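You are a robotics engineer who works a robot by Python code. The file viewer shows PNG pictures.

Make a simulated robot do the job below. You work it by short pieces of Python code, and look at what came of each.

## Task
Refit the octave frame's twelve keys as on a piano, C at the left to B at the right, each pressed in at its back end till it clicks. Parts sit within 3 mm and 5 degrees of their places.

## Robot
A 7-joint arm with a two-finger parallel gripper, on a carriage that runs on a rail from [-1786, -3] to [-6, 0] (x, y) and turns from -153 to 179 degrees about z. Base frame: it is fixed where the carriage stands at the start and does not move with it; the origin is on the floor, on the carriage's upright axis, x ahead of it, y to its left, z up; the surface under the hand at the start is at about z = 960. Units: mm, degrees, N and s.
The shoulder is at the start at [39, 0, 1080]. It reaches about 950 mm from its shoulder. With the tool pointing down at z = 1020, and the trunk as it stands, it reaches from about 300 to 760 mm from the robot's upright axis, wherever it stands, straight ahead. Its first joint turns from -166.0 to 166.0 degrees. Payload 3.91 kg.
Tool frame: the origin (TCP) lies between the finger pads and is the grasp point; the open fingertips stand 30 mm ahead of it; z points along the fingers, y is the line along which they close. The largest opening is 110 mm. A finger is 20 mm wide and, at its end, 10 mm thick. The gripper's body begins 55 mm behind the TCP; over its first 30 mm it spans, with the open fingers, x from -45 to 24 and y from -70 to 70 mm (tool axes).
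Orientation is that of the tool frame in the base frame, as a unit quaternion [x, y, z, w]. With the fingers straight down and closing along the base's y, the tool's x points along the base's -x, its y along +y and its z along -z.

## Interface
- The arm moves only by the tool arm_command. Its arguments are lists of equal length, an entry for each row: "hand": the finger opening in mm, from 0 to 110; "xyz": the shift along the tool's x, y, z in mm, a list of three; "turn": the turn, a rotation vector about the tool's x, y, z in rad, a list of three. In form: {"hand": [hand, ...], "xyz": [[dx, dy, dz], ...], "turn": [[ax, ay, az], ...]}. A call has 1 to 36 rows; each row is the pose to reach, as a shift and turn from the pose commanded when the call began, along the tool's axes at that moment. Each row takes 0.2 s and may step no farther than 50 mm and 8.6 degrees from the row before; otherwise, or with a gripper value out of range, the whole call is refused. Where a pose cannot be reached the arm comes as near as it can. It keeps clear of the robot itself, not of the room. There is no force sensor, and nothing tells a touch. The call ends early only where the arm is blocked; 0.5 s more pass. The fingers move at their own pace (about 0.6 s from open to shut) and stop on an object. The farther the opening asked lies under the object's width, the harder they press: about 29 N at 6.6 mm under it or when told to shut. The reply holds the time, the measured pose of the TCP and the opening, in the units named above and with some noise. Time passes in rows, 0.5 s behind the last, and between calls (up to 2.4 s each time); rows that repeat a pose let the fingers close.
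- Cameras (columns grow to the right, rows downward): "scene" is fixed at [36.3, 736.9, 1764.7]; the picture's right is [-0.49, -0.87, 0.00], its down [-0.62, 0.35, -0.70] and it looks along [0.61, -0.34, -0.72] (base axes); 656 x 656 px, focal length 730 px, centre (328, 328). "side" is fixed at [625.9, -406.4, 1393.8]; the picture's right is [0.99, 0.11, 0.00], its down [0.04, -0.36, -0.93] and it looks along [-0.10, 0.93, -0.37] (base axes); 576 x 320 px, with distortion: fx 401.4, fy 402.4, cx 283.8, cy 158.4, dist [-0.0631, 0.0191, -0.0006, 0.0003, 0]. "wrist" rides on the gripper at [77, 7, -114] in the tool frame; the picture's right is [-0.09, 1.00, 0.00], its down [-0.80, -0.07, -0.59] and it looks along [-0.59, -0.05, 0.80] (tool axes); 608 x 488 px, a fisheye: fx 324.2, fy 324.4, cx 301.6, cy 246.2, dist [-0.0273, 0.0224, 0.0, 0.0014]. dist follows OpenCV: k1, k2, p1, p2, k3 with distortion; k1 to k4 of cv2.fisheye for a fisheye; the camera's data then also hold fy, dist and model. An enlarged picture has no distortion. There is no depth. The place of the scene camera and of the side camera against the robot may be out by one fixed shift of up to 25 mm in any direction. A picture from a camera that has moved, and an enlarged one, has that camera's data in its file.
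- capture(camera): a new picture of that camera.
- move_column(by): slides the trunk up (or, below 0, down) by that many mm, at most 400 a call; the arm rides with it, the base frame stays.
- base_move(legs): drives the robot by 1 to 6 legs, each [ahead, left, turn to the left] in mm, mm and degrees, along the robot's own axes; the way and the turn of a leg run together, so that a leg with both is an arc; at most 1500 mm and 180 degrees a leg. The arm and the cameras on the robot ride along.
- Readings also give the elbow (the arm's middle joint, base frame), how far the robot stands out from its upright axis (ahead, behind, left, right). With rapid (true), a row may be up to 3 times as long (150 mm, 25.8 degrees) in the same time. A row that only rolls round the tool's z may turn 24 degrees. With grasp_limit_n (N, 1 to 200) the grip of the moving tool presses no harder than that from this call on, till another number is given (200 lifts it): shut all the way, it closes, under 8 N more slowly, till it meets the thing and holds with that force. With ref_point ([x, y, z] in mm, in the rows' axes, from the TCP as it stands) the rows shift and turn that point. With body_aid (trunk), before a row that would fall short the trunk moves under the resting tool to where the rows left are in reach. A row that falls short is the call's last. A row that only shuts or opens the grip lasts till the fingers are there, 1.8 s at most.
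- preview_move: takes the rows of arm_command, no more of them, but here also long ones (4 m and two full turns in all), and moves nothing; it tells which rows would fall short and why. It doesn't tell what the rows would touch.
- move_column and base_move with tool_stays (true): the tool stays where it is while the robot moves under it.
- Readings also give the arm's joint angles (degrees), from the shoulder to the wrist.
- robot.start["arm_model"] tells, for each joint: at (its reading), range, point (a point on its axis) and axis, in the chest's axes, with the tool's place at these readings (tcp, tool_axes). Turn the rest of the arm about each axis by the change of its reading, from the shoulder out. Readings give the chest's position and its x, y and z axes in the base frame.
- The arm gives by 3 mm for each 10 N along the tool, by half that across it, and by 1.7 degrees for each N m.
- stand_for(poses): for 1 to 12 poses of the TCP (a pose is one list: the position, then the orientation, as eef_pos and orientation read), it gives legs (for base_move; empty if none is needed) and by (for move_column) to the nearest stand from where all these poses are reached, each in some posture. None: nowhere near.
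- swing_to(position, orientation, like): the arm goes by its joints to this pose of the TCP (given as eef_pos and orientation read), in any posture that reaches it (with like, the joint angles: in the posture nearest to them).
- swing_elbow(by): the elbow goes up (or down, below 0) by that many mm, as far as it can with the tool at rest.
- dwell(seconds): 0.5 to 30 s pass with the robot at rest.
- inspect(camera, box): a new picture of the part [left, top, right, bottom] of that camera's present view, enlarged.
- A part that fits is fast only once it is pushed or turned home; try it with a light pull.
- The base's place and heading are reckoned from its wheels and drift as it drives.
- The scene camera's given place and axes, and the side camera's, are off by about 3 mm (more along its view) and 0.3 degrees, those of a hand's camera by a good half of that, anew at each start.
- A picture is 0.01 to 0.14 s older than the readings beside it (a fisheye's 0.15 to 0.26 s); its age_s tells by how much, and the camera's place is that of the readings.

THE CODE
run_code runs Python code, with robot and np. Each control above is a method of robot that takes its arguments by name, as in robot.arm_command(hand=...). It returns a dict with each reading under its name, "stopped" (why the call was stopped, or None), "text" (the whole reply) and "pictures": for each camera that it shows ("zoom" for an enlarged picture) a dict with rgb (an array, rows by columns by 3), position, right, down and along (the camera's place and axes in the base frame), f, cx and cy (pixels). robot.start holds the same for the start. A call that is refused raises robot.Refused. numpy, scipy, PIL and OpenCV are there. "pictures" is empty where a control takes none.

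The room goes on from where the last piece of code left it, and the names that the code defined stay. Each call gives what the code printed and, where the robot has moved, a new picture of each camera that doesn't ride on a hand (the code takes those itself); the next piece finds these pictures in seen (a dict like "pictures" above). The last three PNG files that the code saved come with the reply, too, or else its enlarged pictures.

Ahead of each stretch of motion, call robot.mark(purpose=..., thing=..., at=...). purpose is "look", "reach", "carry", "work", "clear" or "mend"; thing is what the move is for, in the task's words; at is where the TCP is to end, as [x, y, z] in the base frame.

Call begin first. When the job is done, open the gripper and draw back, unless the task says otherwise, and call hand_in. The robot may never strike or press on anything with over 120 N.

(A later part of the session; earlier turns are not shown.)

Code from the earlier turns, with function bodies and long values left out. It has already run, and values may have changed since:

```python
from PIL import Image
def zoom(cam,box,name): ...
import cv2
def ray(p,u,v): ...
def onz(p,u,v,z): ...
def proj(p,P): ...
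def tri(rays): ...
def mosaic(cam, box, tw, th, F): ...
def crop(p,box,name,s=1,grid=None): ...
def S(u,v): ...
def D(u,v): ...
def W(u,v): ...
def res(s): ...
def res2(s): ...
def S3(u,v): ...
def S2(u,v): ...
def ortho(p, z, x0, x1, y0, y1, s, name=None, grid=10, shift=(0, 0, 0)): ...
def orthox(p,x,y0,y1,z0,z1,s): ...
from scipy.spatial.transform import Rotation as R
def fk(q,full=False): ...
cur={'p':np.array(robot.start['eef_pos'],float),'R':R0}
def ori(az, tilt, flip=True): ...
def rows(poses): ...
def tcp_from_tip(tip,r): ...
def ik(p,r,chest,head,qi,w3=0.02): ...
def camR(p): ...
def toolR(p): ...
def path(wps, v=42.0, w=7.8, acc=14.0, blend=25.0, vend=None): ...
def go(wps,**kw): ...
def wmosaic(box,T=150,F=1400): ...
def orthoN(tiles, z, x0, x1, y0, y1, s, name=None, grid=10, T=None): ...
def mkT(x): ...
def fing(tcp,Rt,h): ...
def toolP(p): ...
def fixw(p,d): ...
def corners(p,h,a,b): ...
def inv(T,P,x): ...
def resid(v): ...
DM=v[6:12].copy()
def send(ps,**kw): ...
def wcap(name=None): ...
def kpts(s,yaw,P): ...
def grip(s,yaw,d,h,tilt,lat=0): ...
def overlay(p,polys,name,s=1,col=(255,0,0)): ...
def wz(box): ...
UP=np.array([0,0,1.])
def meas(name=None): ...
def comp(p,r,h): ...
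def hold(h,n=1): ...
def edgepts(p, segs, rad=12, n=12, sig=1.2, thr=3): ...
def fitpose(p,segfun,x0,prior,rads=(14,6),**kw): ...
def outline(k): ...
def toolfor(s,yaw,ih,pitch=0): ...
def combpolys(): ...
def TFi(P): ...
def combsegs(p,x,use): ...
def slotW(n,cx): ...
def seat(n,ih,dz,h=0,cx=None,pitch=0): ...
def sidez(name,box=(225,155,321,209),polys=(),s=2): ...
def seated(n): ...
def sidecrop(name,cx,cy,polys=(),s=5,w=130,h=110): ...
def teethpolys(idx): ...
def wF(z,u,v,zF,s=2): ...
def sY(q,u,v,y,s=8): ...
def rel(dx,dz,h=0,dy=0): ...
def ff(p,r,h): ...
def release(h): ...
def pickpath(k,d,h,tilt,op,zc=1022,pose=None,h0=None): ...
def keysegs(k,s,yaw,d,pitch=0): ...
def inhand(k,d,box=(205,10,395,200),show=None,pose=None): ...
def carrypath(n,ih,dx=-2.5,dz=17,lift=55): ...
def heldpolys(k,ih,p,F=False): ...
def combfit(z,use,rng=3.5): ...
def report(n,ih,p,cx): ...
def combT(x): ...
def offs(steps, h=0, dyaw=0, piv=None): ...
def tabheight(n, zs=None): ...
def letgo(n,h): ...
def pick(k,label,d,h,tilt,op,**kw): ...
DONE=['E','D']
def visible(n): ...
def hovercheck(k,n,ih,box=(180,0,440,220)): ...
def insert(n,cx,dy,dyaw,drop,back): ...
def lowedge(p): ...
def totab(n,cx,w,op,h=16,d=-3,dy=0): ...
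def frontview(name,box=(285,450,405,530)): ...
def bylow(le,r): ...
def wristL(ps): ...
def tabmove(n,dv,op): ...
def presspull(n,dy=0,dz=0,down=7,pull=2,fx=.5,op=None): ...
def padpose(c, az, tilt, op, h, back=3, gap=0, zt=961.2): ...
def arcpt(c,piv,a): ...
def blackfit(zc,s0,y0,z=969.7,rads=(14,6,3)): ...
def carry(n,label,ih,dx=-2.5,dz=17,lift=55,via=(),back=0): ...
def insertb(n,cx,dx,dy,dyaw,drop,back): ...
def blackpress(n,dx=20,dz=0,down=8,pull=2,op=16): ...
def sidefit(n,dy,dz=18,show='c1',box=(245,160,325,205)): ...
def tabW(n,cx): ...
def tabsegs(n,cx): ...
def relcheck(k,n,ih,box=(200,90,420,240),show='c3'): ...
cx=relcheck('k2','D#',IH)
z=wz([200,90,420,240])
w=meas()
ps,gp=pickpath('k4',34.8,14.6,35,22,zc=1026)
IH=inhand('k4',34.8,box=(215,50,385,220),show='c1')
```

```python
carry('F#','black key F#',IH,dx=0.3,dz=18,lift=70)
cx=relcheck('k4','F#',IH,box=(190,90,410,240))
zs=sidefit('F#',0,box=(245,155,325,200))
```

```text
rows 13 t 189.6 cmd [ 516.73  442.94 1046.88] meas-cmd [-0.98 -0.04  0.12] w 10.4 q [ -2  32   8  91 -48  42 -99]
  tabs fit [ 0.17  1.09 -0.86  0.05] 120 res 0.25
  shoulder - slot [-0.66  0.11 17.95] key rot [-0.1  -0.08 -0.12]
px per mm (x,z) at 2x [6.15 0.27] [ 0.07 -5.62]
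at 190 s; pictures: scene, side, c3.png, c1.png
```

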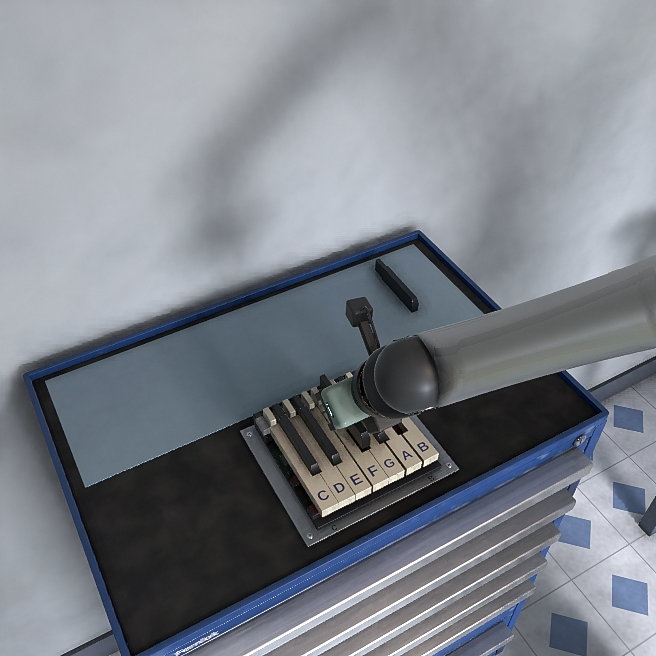

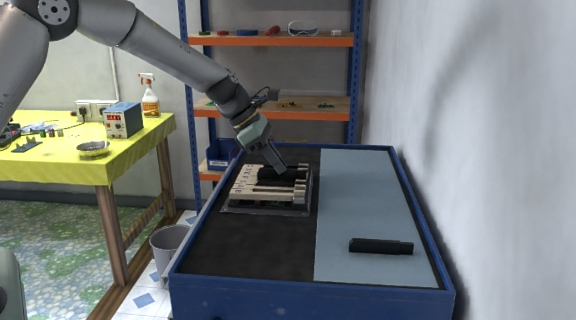

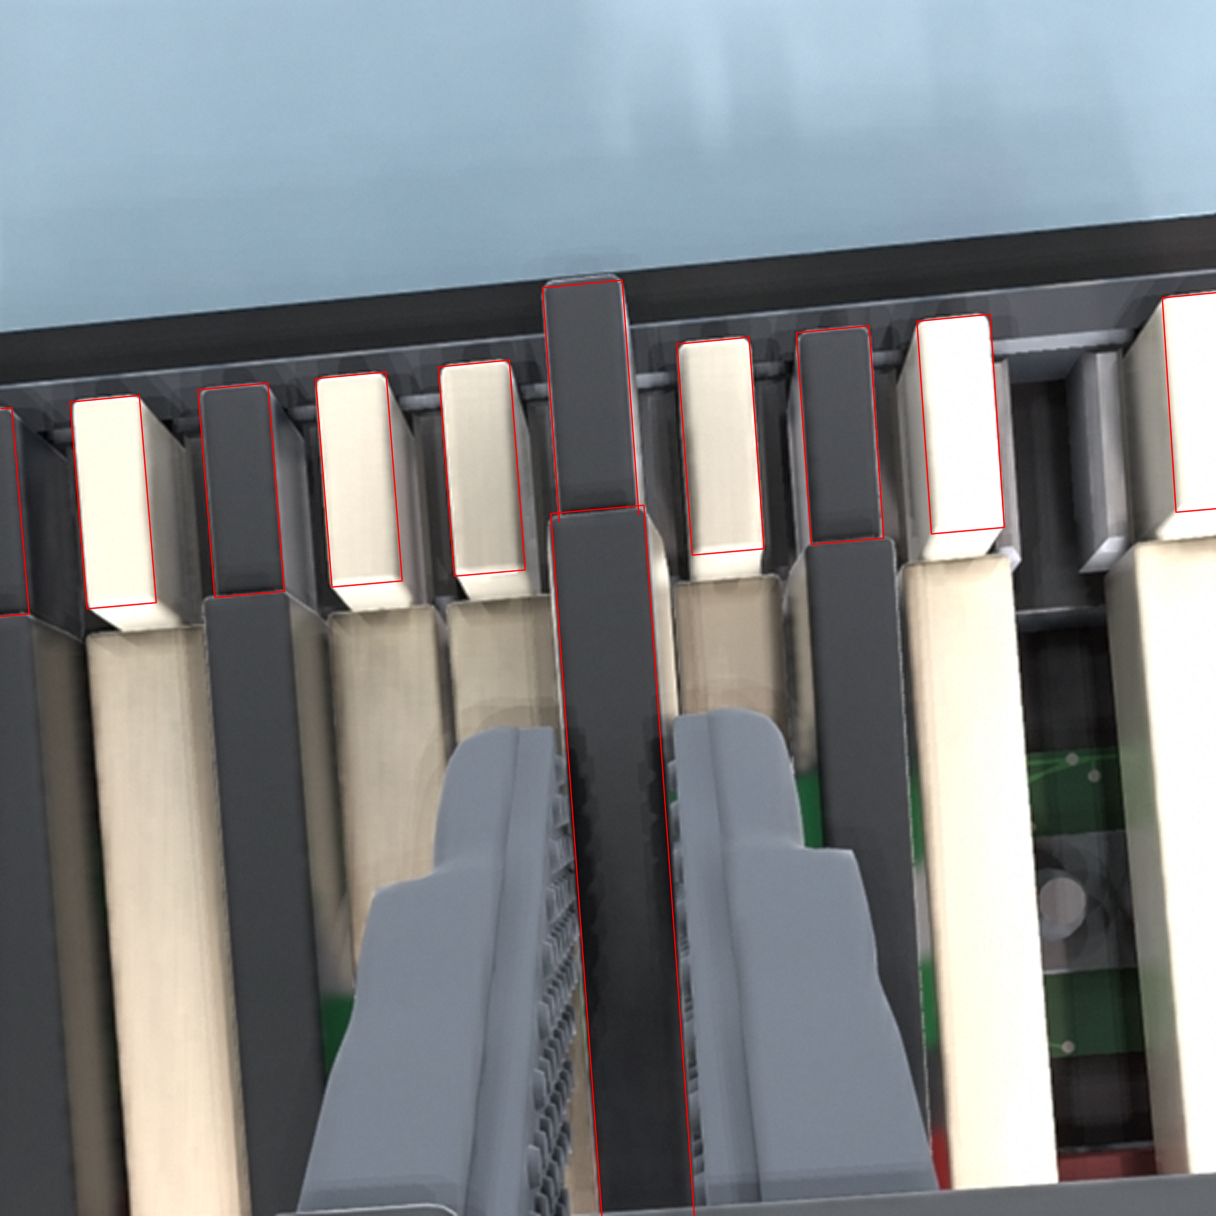

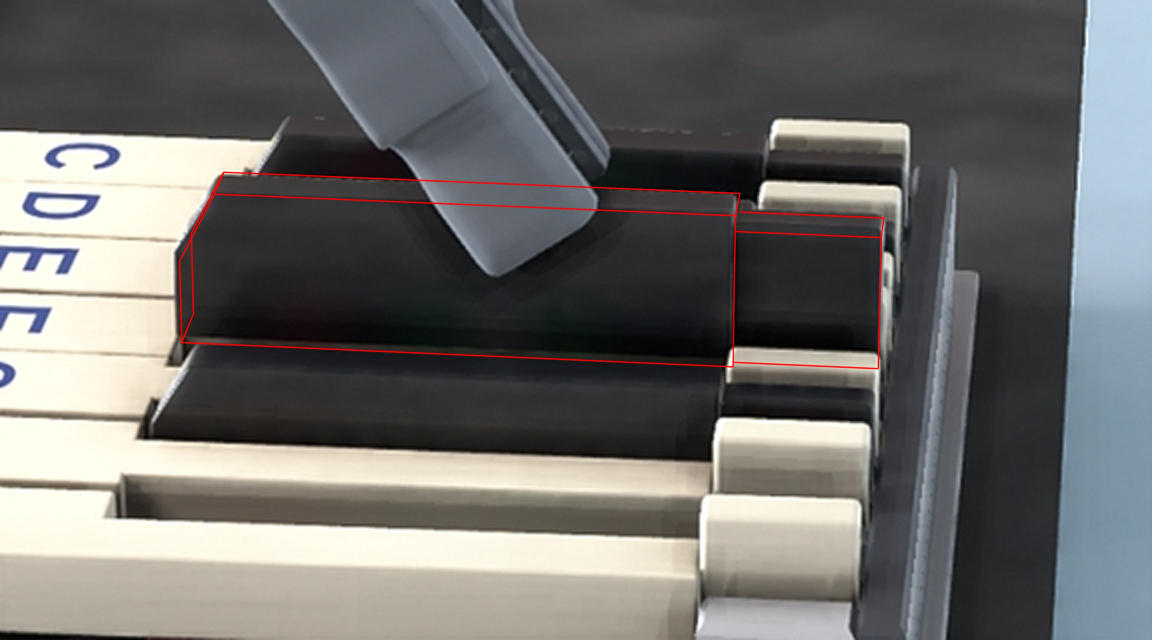

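```python
o=insertb('F#',cx,dx=0,dy=-.1,dyaw=.1,drop=15.9,back=.5)
zs=sidefit('F#',0,dz=0,box=(245,155,325,200))
w=meas(); z=wz([190,90,410,240]); Image.fromarray(z['rgb']).save('c2.png'); print(lowedge(w)-slotW('F#',cx))
```

```text
rows 6 t 191.6 cmd [ 517.23  442.76 1030.98] meas-cmd [-1.38  0.14 -0.78] w 10.4 q [ -3  34   7  92 -49  40 -97]
px per mm (x,z) at 2x [6.11 0.28] [ 0.07 -5.54]
  pos err [-1.48 -0.69 -1.16] rot err [-0.05 -0.16 -0.27]
[-37.72  -0.82  17.81]
at 192 s; pictures: scene, side, c1.png, c2.png
```

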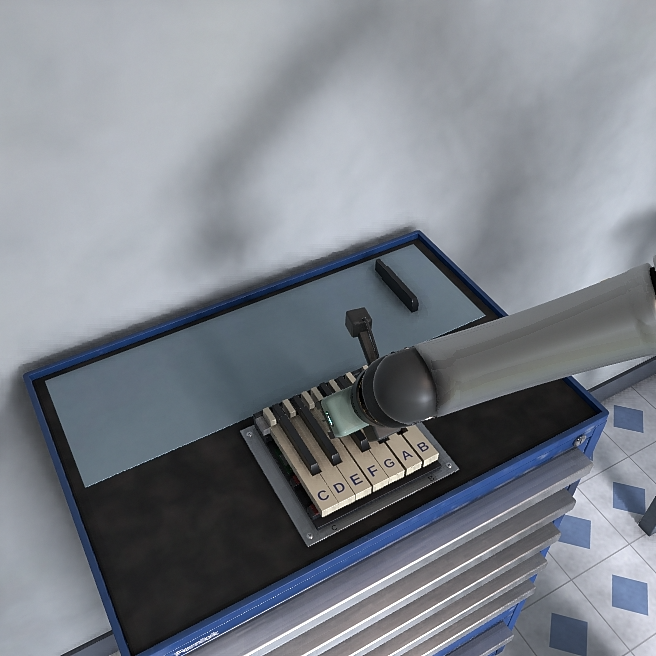

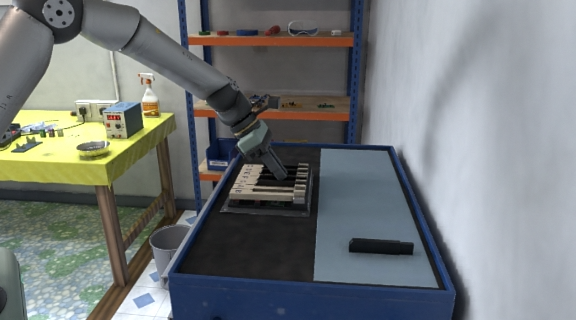

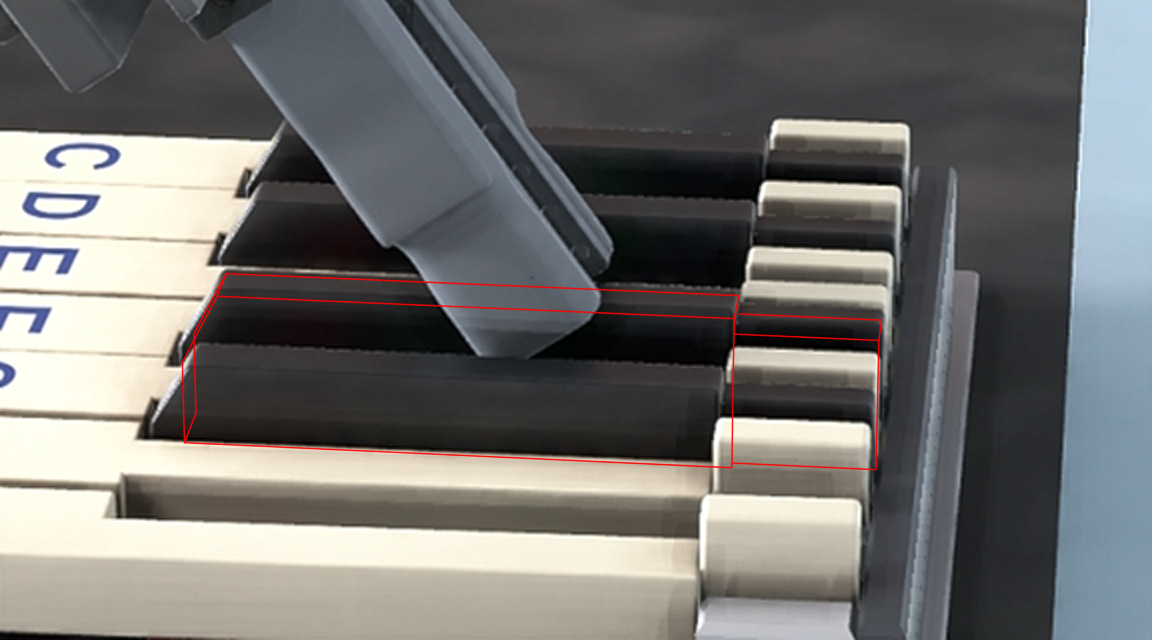

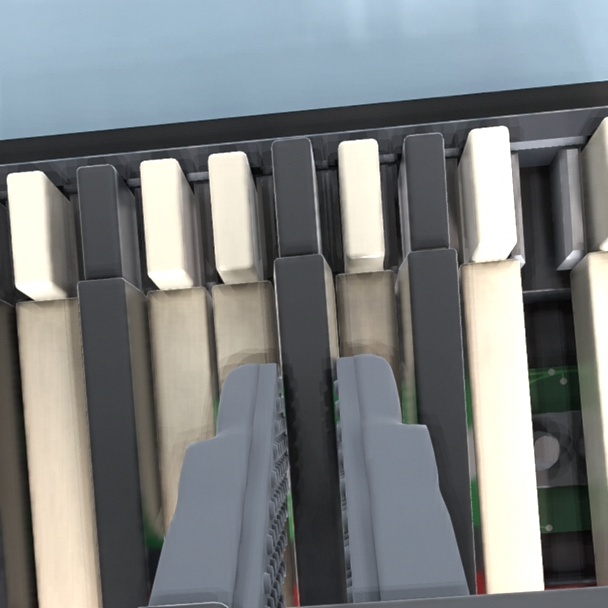

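```python
o=blackpress('F#',dx=21.5,dz=.4,down=8,pull=1.5,op=15)
zs=sidefit('F#',0,dz=0,box=(245,155,325,200))
w=meas(); print(lowedge(w)-slotW('F#',cx))
```

```text
rows 10 t 194.7 cmd [ 538.73  442.76 1031.38] meas-cmd [ 0.12 -0.46 -1.18] w 9.6 q [  -1   36    7   88  -47   41 -101]
px per mm (x,z) at 2x [6.11 0.28] [ 0.07 -5.54]
  pos err [-0.99 -0.28 -0.78] rot err [-0.14  0.13 -0.13]
[-15.88  -0.43  18.54]
at 195 s; pictures: scene, side, c1.png
```

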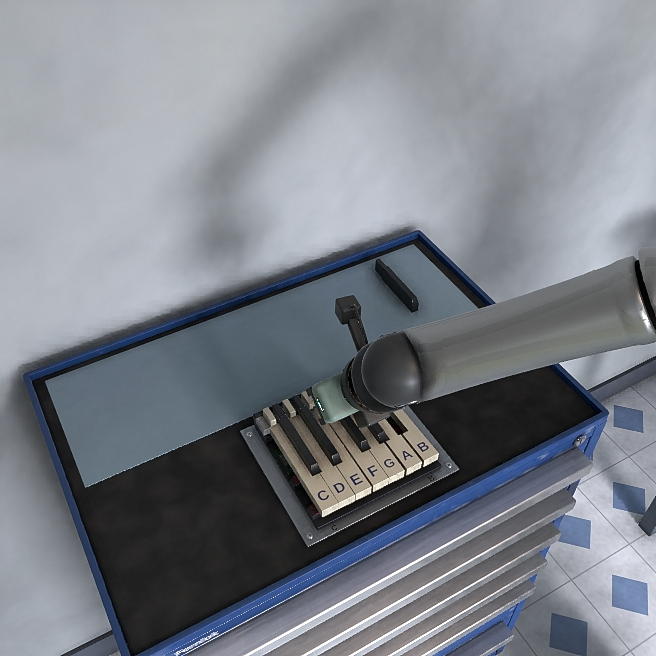

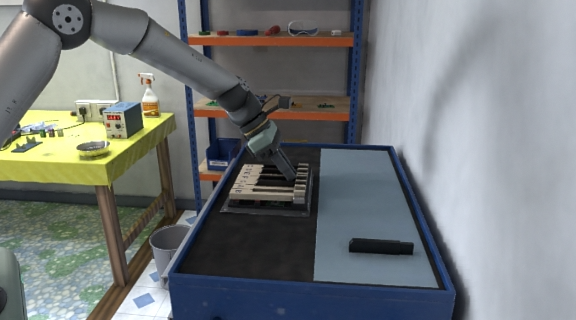

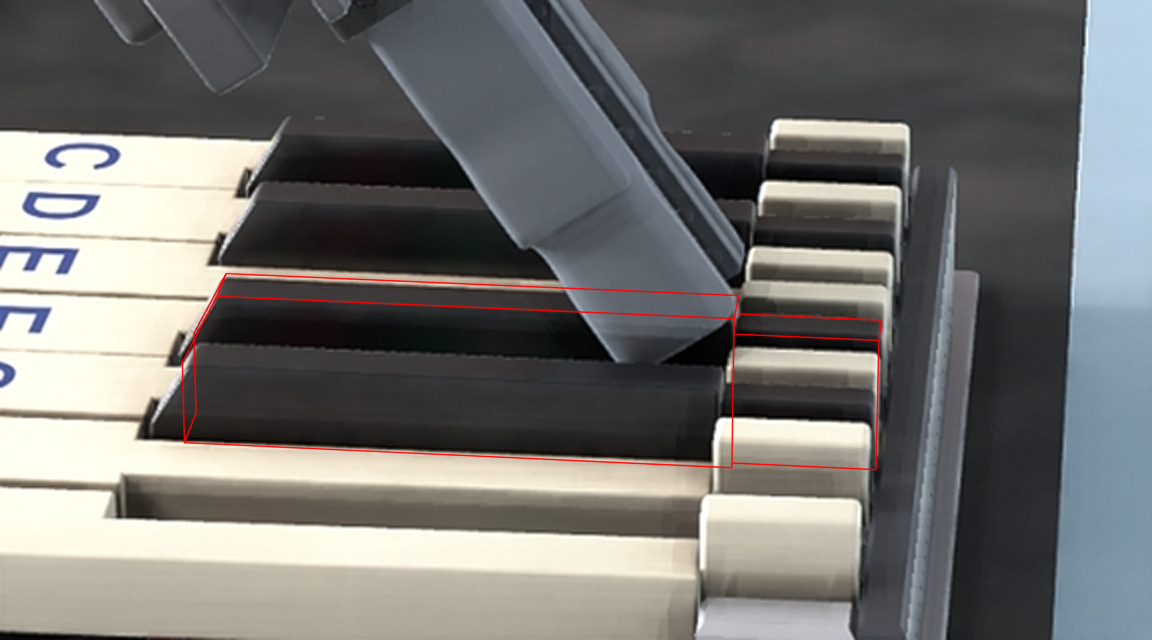

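```python
DONE.append('F#')
robot.mark(purpose='clear',thing='black key F#',at=list(cur['p']+UP*40))
send([(cur['p']-UP*1.2,cur['R'],15.5)])
ps,gp=pickpath('k5',34.6,14.6,35,22,zc=1028)
print(wristL(ps).max(), [np.round(p_+r_.apply([-10,0,30])).tolist()+[round(h_,1)] for p_,r_,h_ in ps])
o=pick('k5','black key A#',d=34.6,h=14.6,tilt=35,op=22,zc=1028)
robot.dwell(seconds=.5)
IH=inhand('k5',34.6,box=(215,50,385,220),show='c1')
sidez('c2',polys=[l for n in DONE for l in seated(n)],box=(222,150,326,212))
```

```text
rows 1 t 195.4 cmd [ 538.73  442.76 1030.18] meas-cmd [ 1.02 -0.66 -0.88] w 15.3 q [  -1   36    7   88  -48   41 -100]
624.3522475757221 [[548.0, 443.0, 1008.0, 15.5], [549.0, 441.0, 1028.0, 15.5], [567.0, 420.0, 1036.0, 16.2], [593.0, 389.0, 1035.0, 17.1], [620.0, 358.0, 1035.0, 18.1], [646.0, 327.0, 1035.0, 19.0], [673.0, 296.0, 1034.0, 19.9], [698.0, 265.0, 1034.0, 20.9], [719.0, 240.0, 1033.0, 21.6], [729.0, 229.0, 1021.0, 22.0], [730.0, 228.0, 1003.0, 22.0], [730.0, 228.0, 988.0, 22.0], [730.0, 228.0, 980.0, 22.0], [730.0, 228.0, 976.0, 22.0], [730.0, 228.0, 976.0, 0.0]]
rows 15 t 199.0 cmd [ 721.16  227.83 1006.52] meas-cmd [-0.31  1.47  0.28] w 10.3 q [  28   43   11   80  -39   29 -131]
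  key shift, yaw vs tool [ 0.82  1.01 -0.01] 36 res 1.25 low edge in key frame [-36.5    0.7   16.41]
at 200 s; pictures: scene, side, c1.png, c2.png
```

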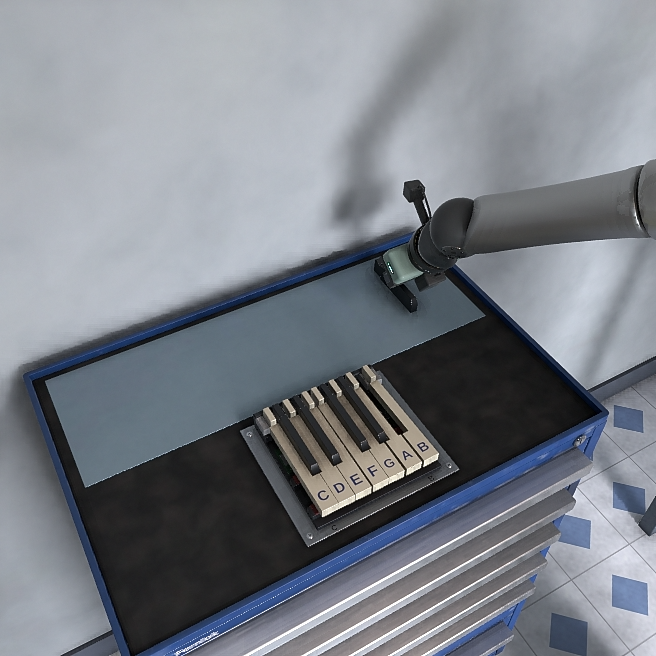

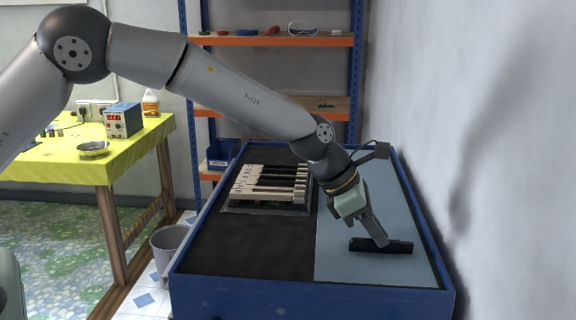

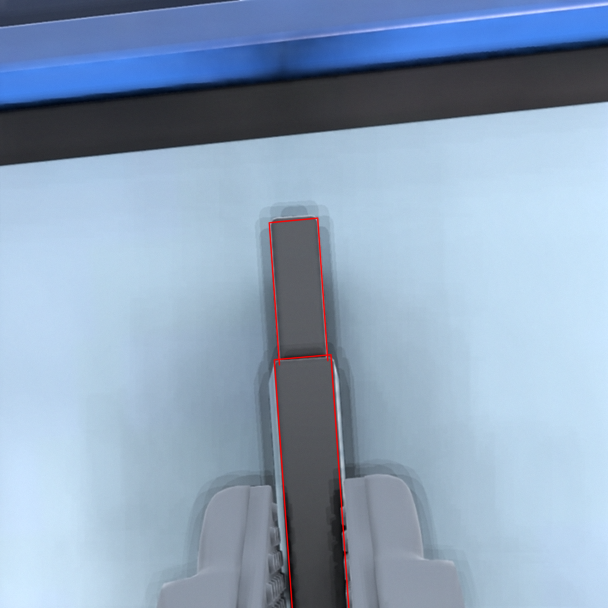

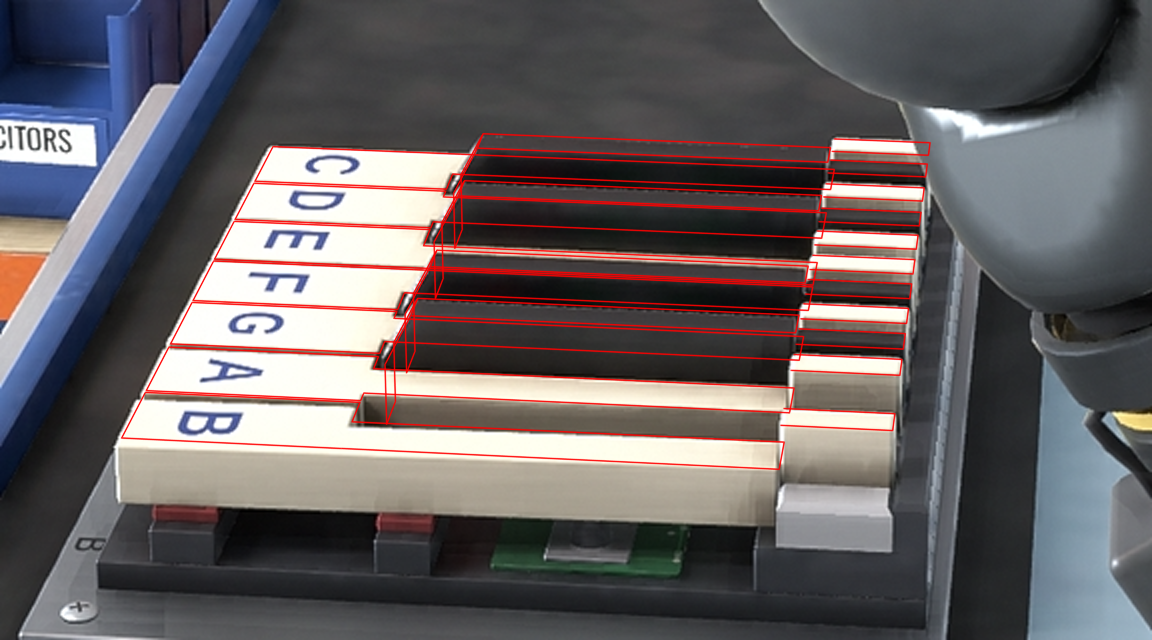

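```python
carry('A#','black key A#',IH,dx=0.3,dz=18,lift=66)
cx=relcheck('k5','A#',IH,box=(190,90,410,240))
zs=sidefit('A#',0,box=(245,160,325,205))
```

```text
rows 14 t 202.7 cmd [ 517.6   390.79 1046.79] meas-cmd [ 0.85 -0.69 -0.79] w 10.3 q [  2  28   7 100 -50  37 -99]
  tabs fit [-0.11  0.92 -0.38  0.12] 72 res 0.24
  shoulder - slot [ 0.47  0.51 18.17] key rot [ 0.04 -0.06  0.09]
px per mm (x,z) at 2x [6.49 0.3 ] [ 0.06 -5.87]
at 203 s; pictures: scene, side, c3.png, c1.png
```

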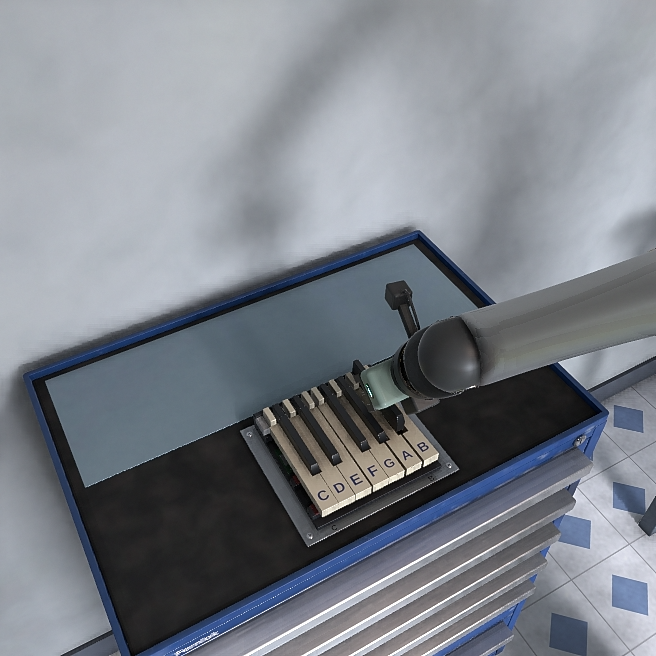

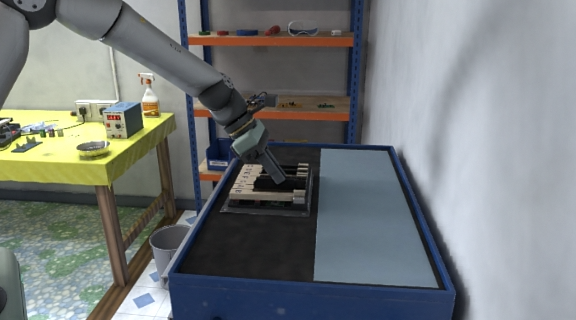

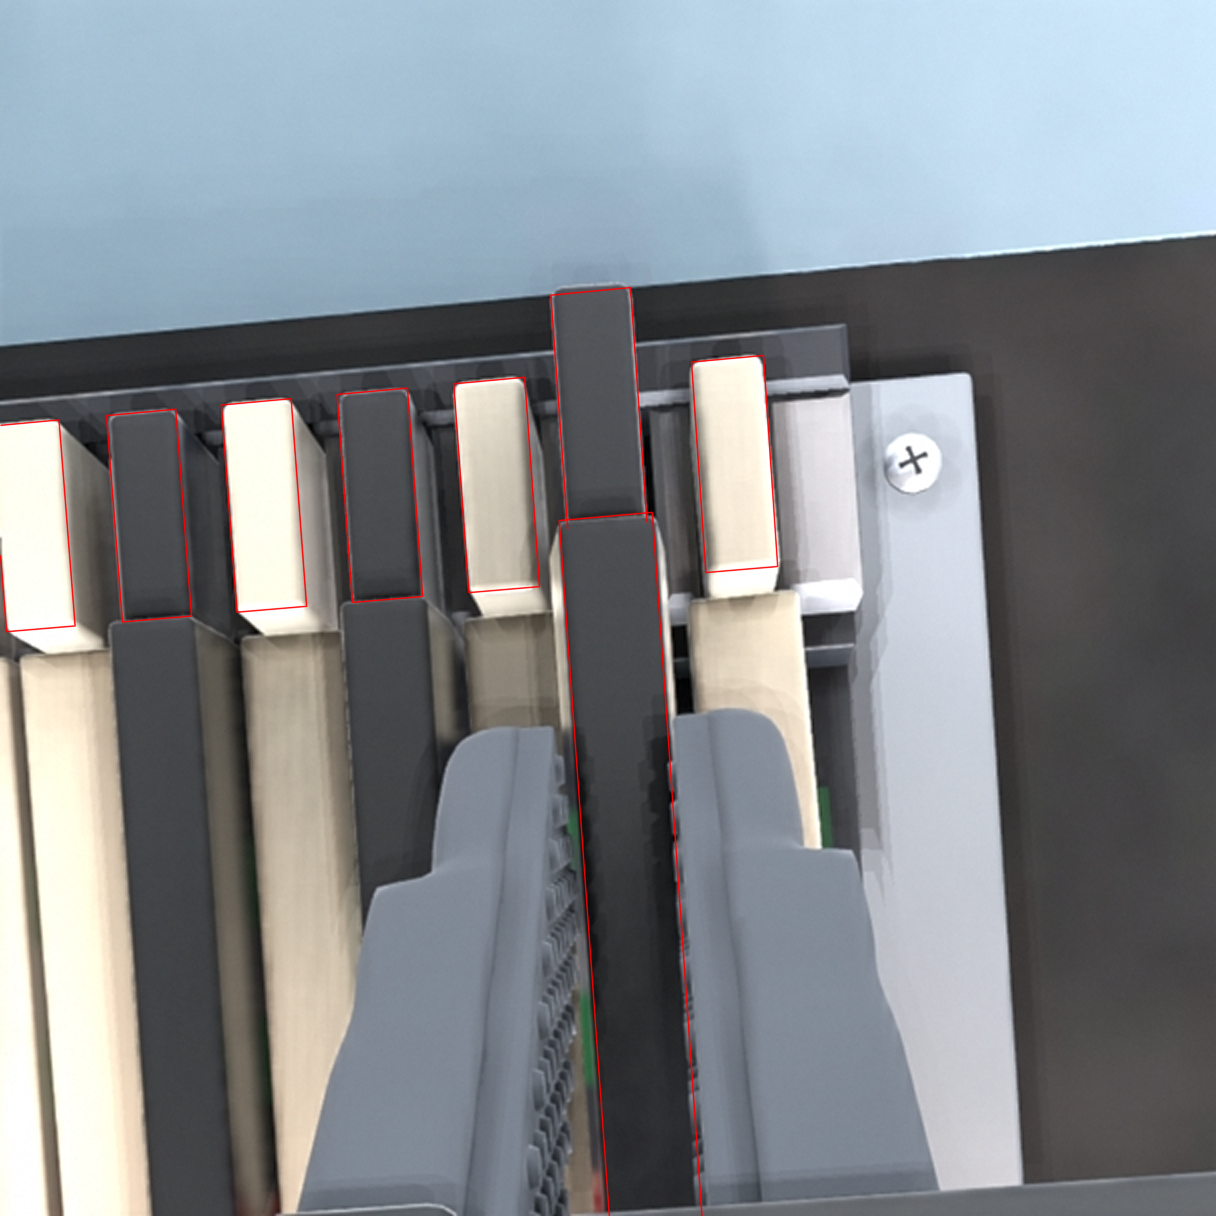

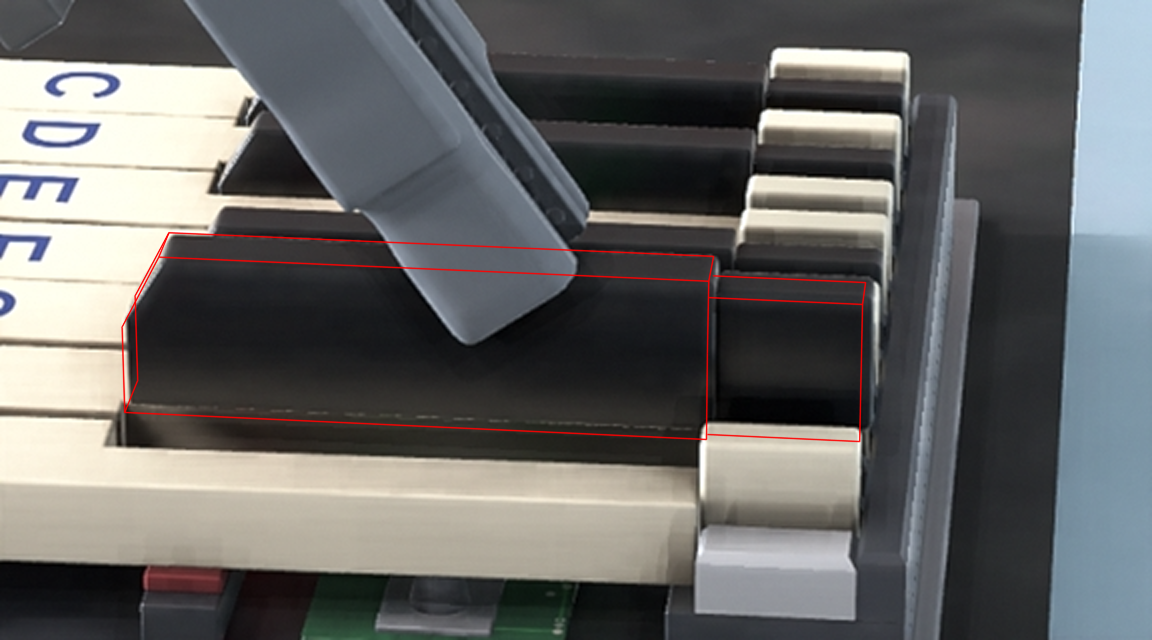

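```python
o=insertb('A#',cx,dx=-1.3,dy=-.5,dyaw=-.05,drop=16.1,back=.5)
zs=sidefit('A#',0,dz=0,box=(245,160,325,205))
w=meas(); z=wz([190,90,410,240]); Image.fromarray(z['rgb']).save('c2.png'); print(lowedge(w)-slotW('A#',cx))
```

```text
rows 6 t 204.4 cmd [ 516.8   390.33 1030.69] meas-cmd [-1.95 -1.53 11.61] w 10.3 q [  1  28   6 101 -51  36 -97]
px per mm (x,z) at 2x [6.44 0.31] [ 0.06 -5.79]
  pos err [-2.53 -0.7  11.94] rot err [ 0.55 -0.7   0.15]
[-38.77   0.18  30.24]
at 204 s; pictures: scene, side, c1.png, c2.png
```

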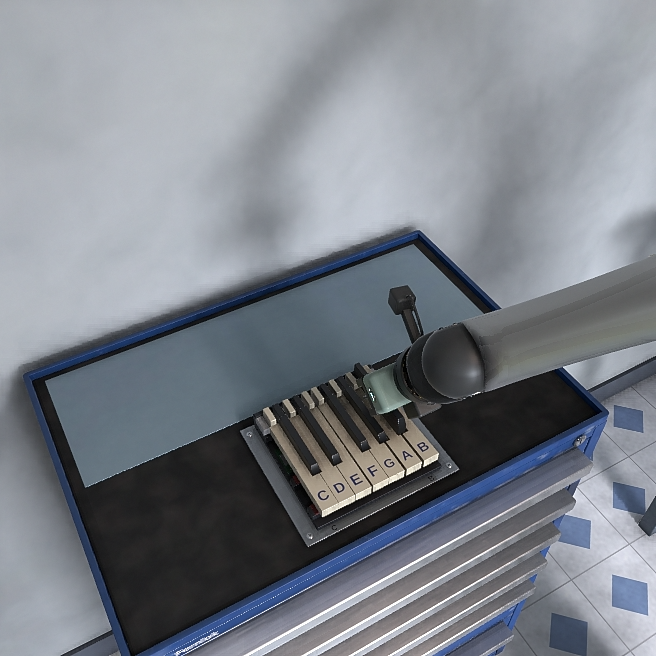

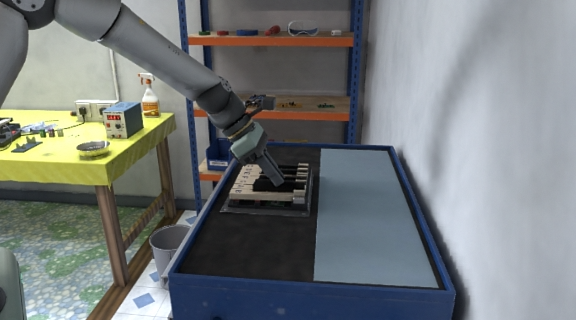

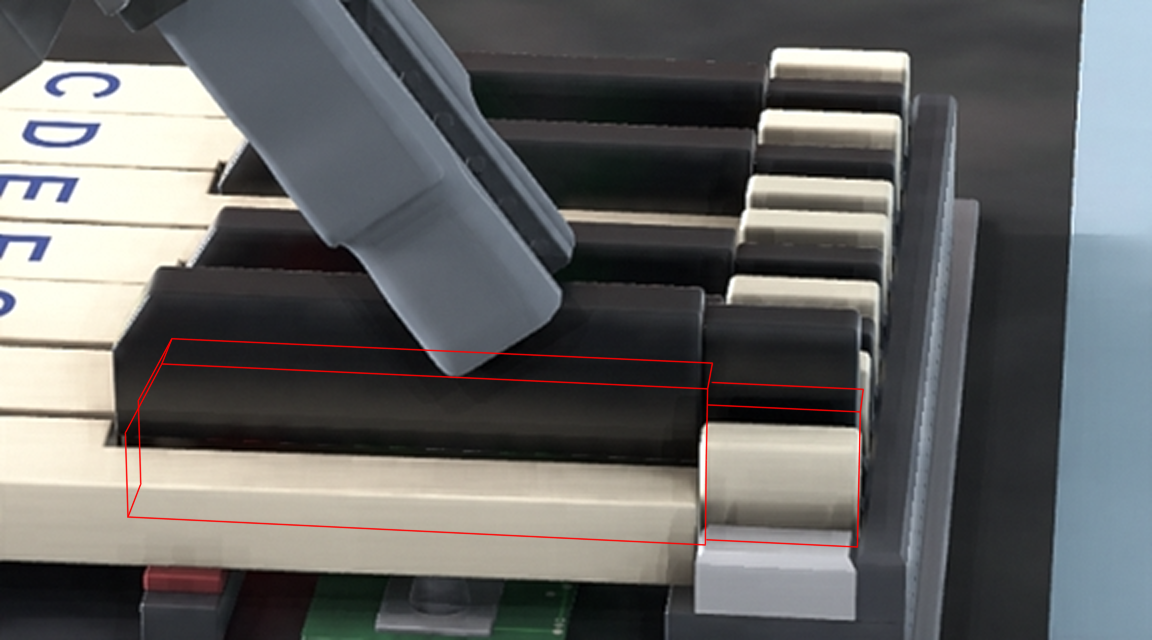

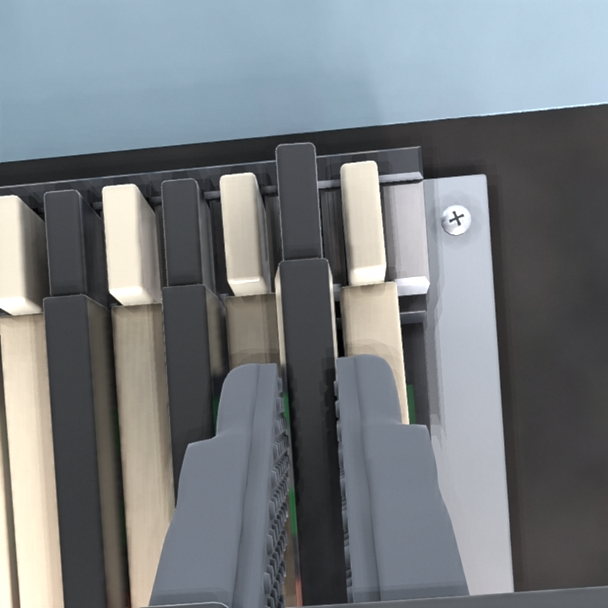

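```python
def rollfit(ih,box=(255,110,355,200),show='c3',x0=(0,0,0,0)):
    z0=robot.inspect(camera='wrist',box=list(box))['pictures']['zoom']; z=fixw(z0,DM)
    tp,tr=toolP(z0),toolR(z0); s=tp+tr.apply(ih[0]); Rk=tr*ih[1]
    def polys(x):
        Rr=R.from_euler('x',x[2],degrees=True); piv=np.array([0,0,26.])
        L=[[[0,4.6,26],[-40,4.6,26]],[[0,-4.6,26],[-40,-4.6,26]],[[0,5.75,14.5],[-40,5.75,14.5]],[[0,-5.75,14.5],[-40,-5.75,14.5]],[[0,4,23],[23.3,4,23],[23.3,-4,23],[0,-4,23]],[[0,5.75,14.5],[0,4.6,26],[0,-4.6,26],[0,-5.75,14.5]]]
        return [s+Rk.apply(Rr.apply(np.array(l)-piv)+piv+[x[0],x[1],0]) for l in L]
    overlay(z,polys(x0),show,2); Image.fromarray(cv2.resize(z['rgb'],None,fx=2,fy=2,interpolation=cv2.INTER_CUBIC)).save('c4.png')
rollfit(IH,x0=(0,0,3))
```

```text
at 204 s; pictures: c3.png, c4.png
```

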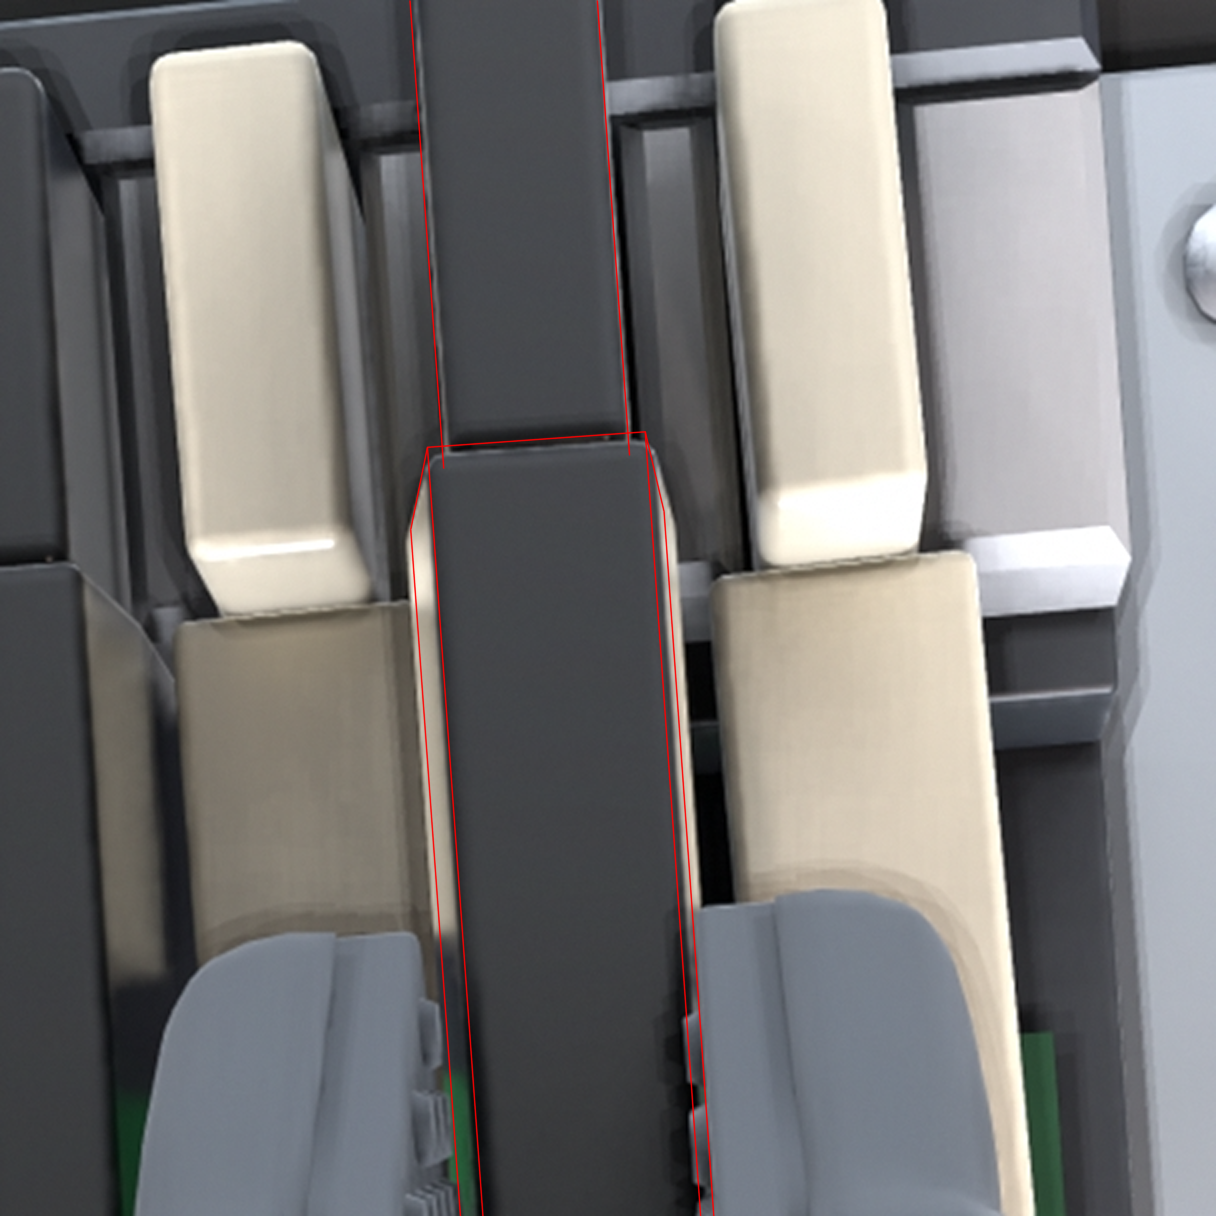

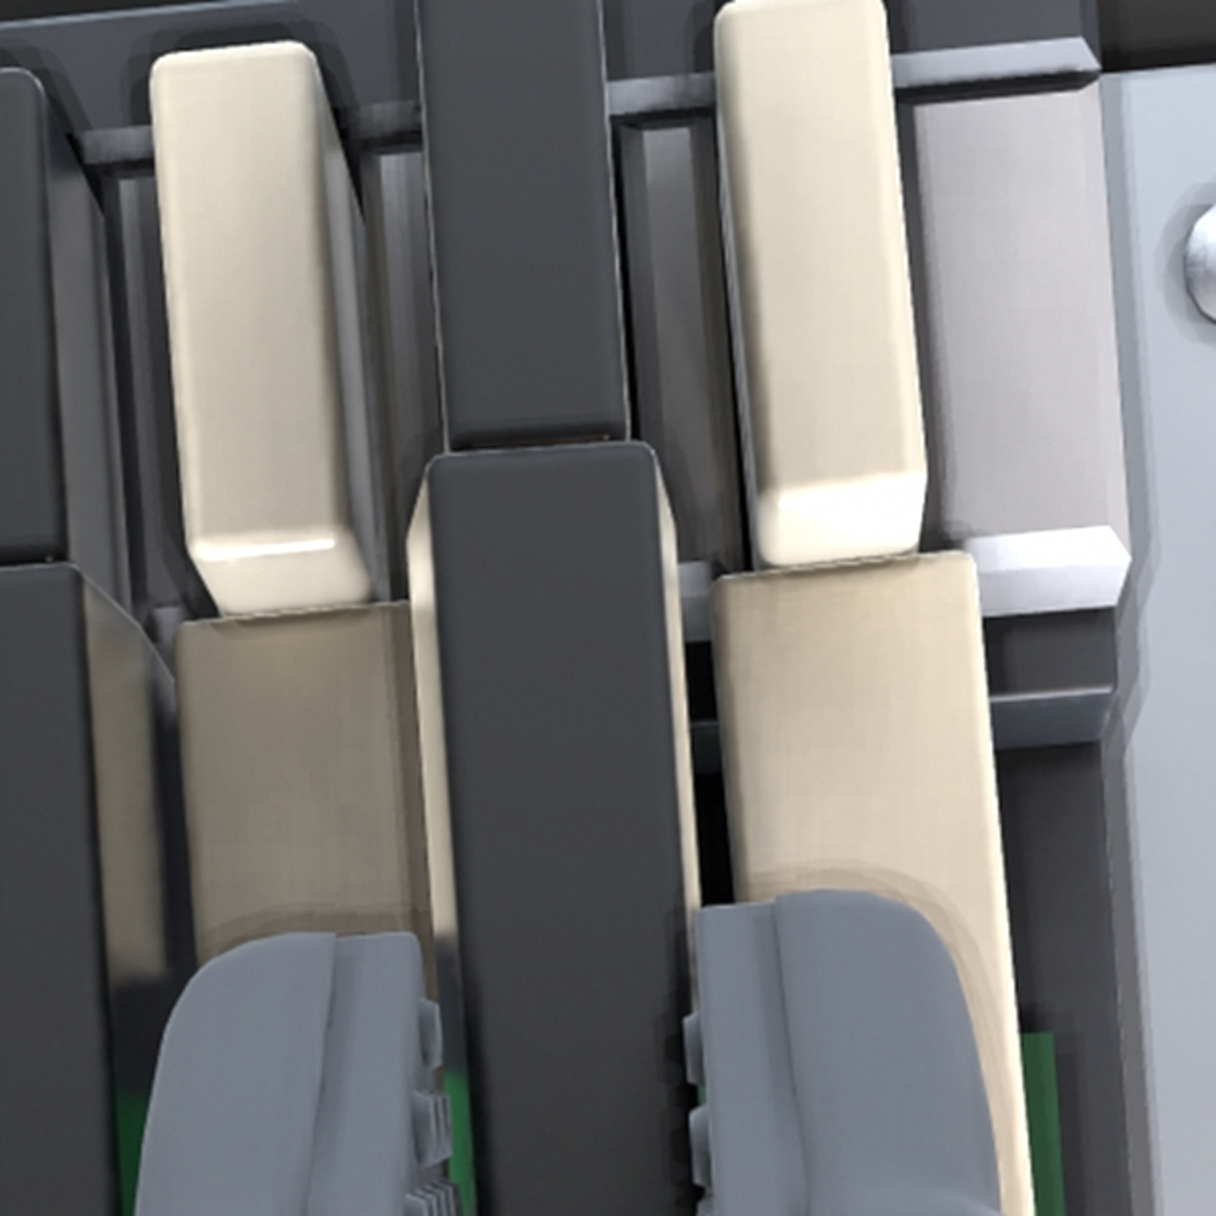

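```python
Rr=R.from_euler('x',2.8,degrees=True); piv=np.array([0,0,26.])
IH0=IH; IH=(IH0[0]+IH0[1].apply(piv-Rr.apply(piv)),IH0[1]*Rr)
p1=np.array([517.6,390.79,1046.79])+[-1.0,-.5,-.8]; R1=cur['R']
top=p1+R1.apply(IH0[0]+IH0[1].apply(piv))
Rx=R.from_euler('x',-2.8,degrees=True); p2=top+Rx.apply(p1-top); R2=Rx*R1
print(p1,p2)
robot.mark(purpose='mend',thing='black key A#',at=list(p2))
o=send([(p1-UP*6,R1,0),(p1-UP*1,R1,0),(p2,R2,0)])
robot.dwell(seconds=.5)
cx=relcheck('k5','A#',IH,box=(190,90,410,240),show='c2')
rollfit(IH,x0=(0,0,0))
zs=sidefit('A#',0,dz=17,box=(245,160,325,205))
import os; os.utime('c3.png'); os.utime('c2.png')
```

```text
[ 516.6   390.29 1045.99] [ 516.6   391.3  1045.93]
rows 3 t 205.5 cmd [ 516.6   391.3  1045.93] meas-cmd [-0.55  0.6   1.27] w 10.3 q [   1   28    8   98  -50   40 -100]
  tabs fit [ 0.02  0.32 -0.16  0.04] 72 res 0.24
  shoulder - slot [-0.95  0.07 18.71] key rot [-0.11 -0.02  0.18]
px per mm (x,z) at 2x [6.49 0.3 ] [ 0.06 -5.87]
at 206 s; pictures: scene, side, c1.png, c2.png, c3.png
```

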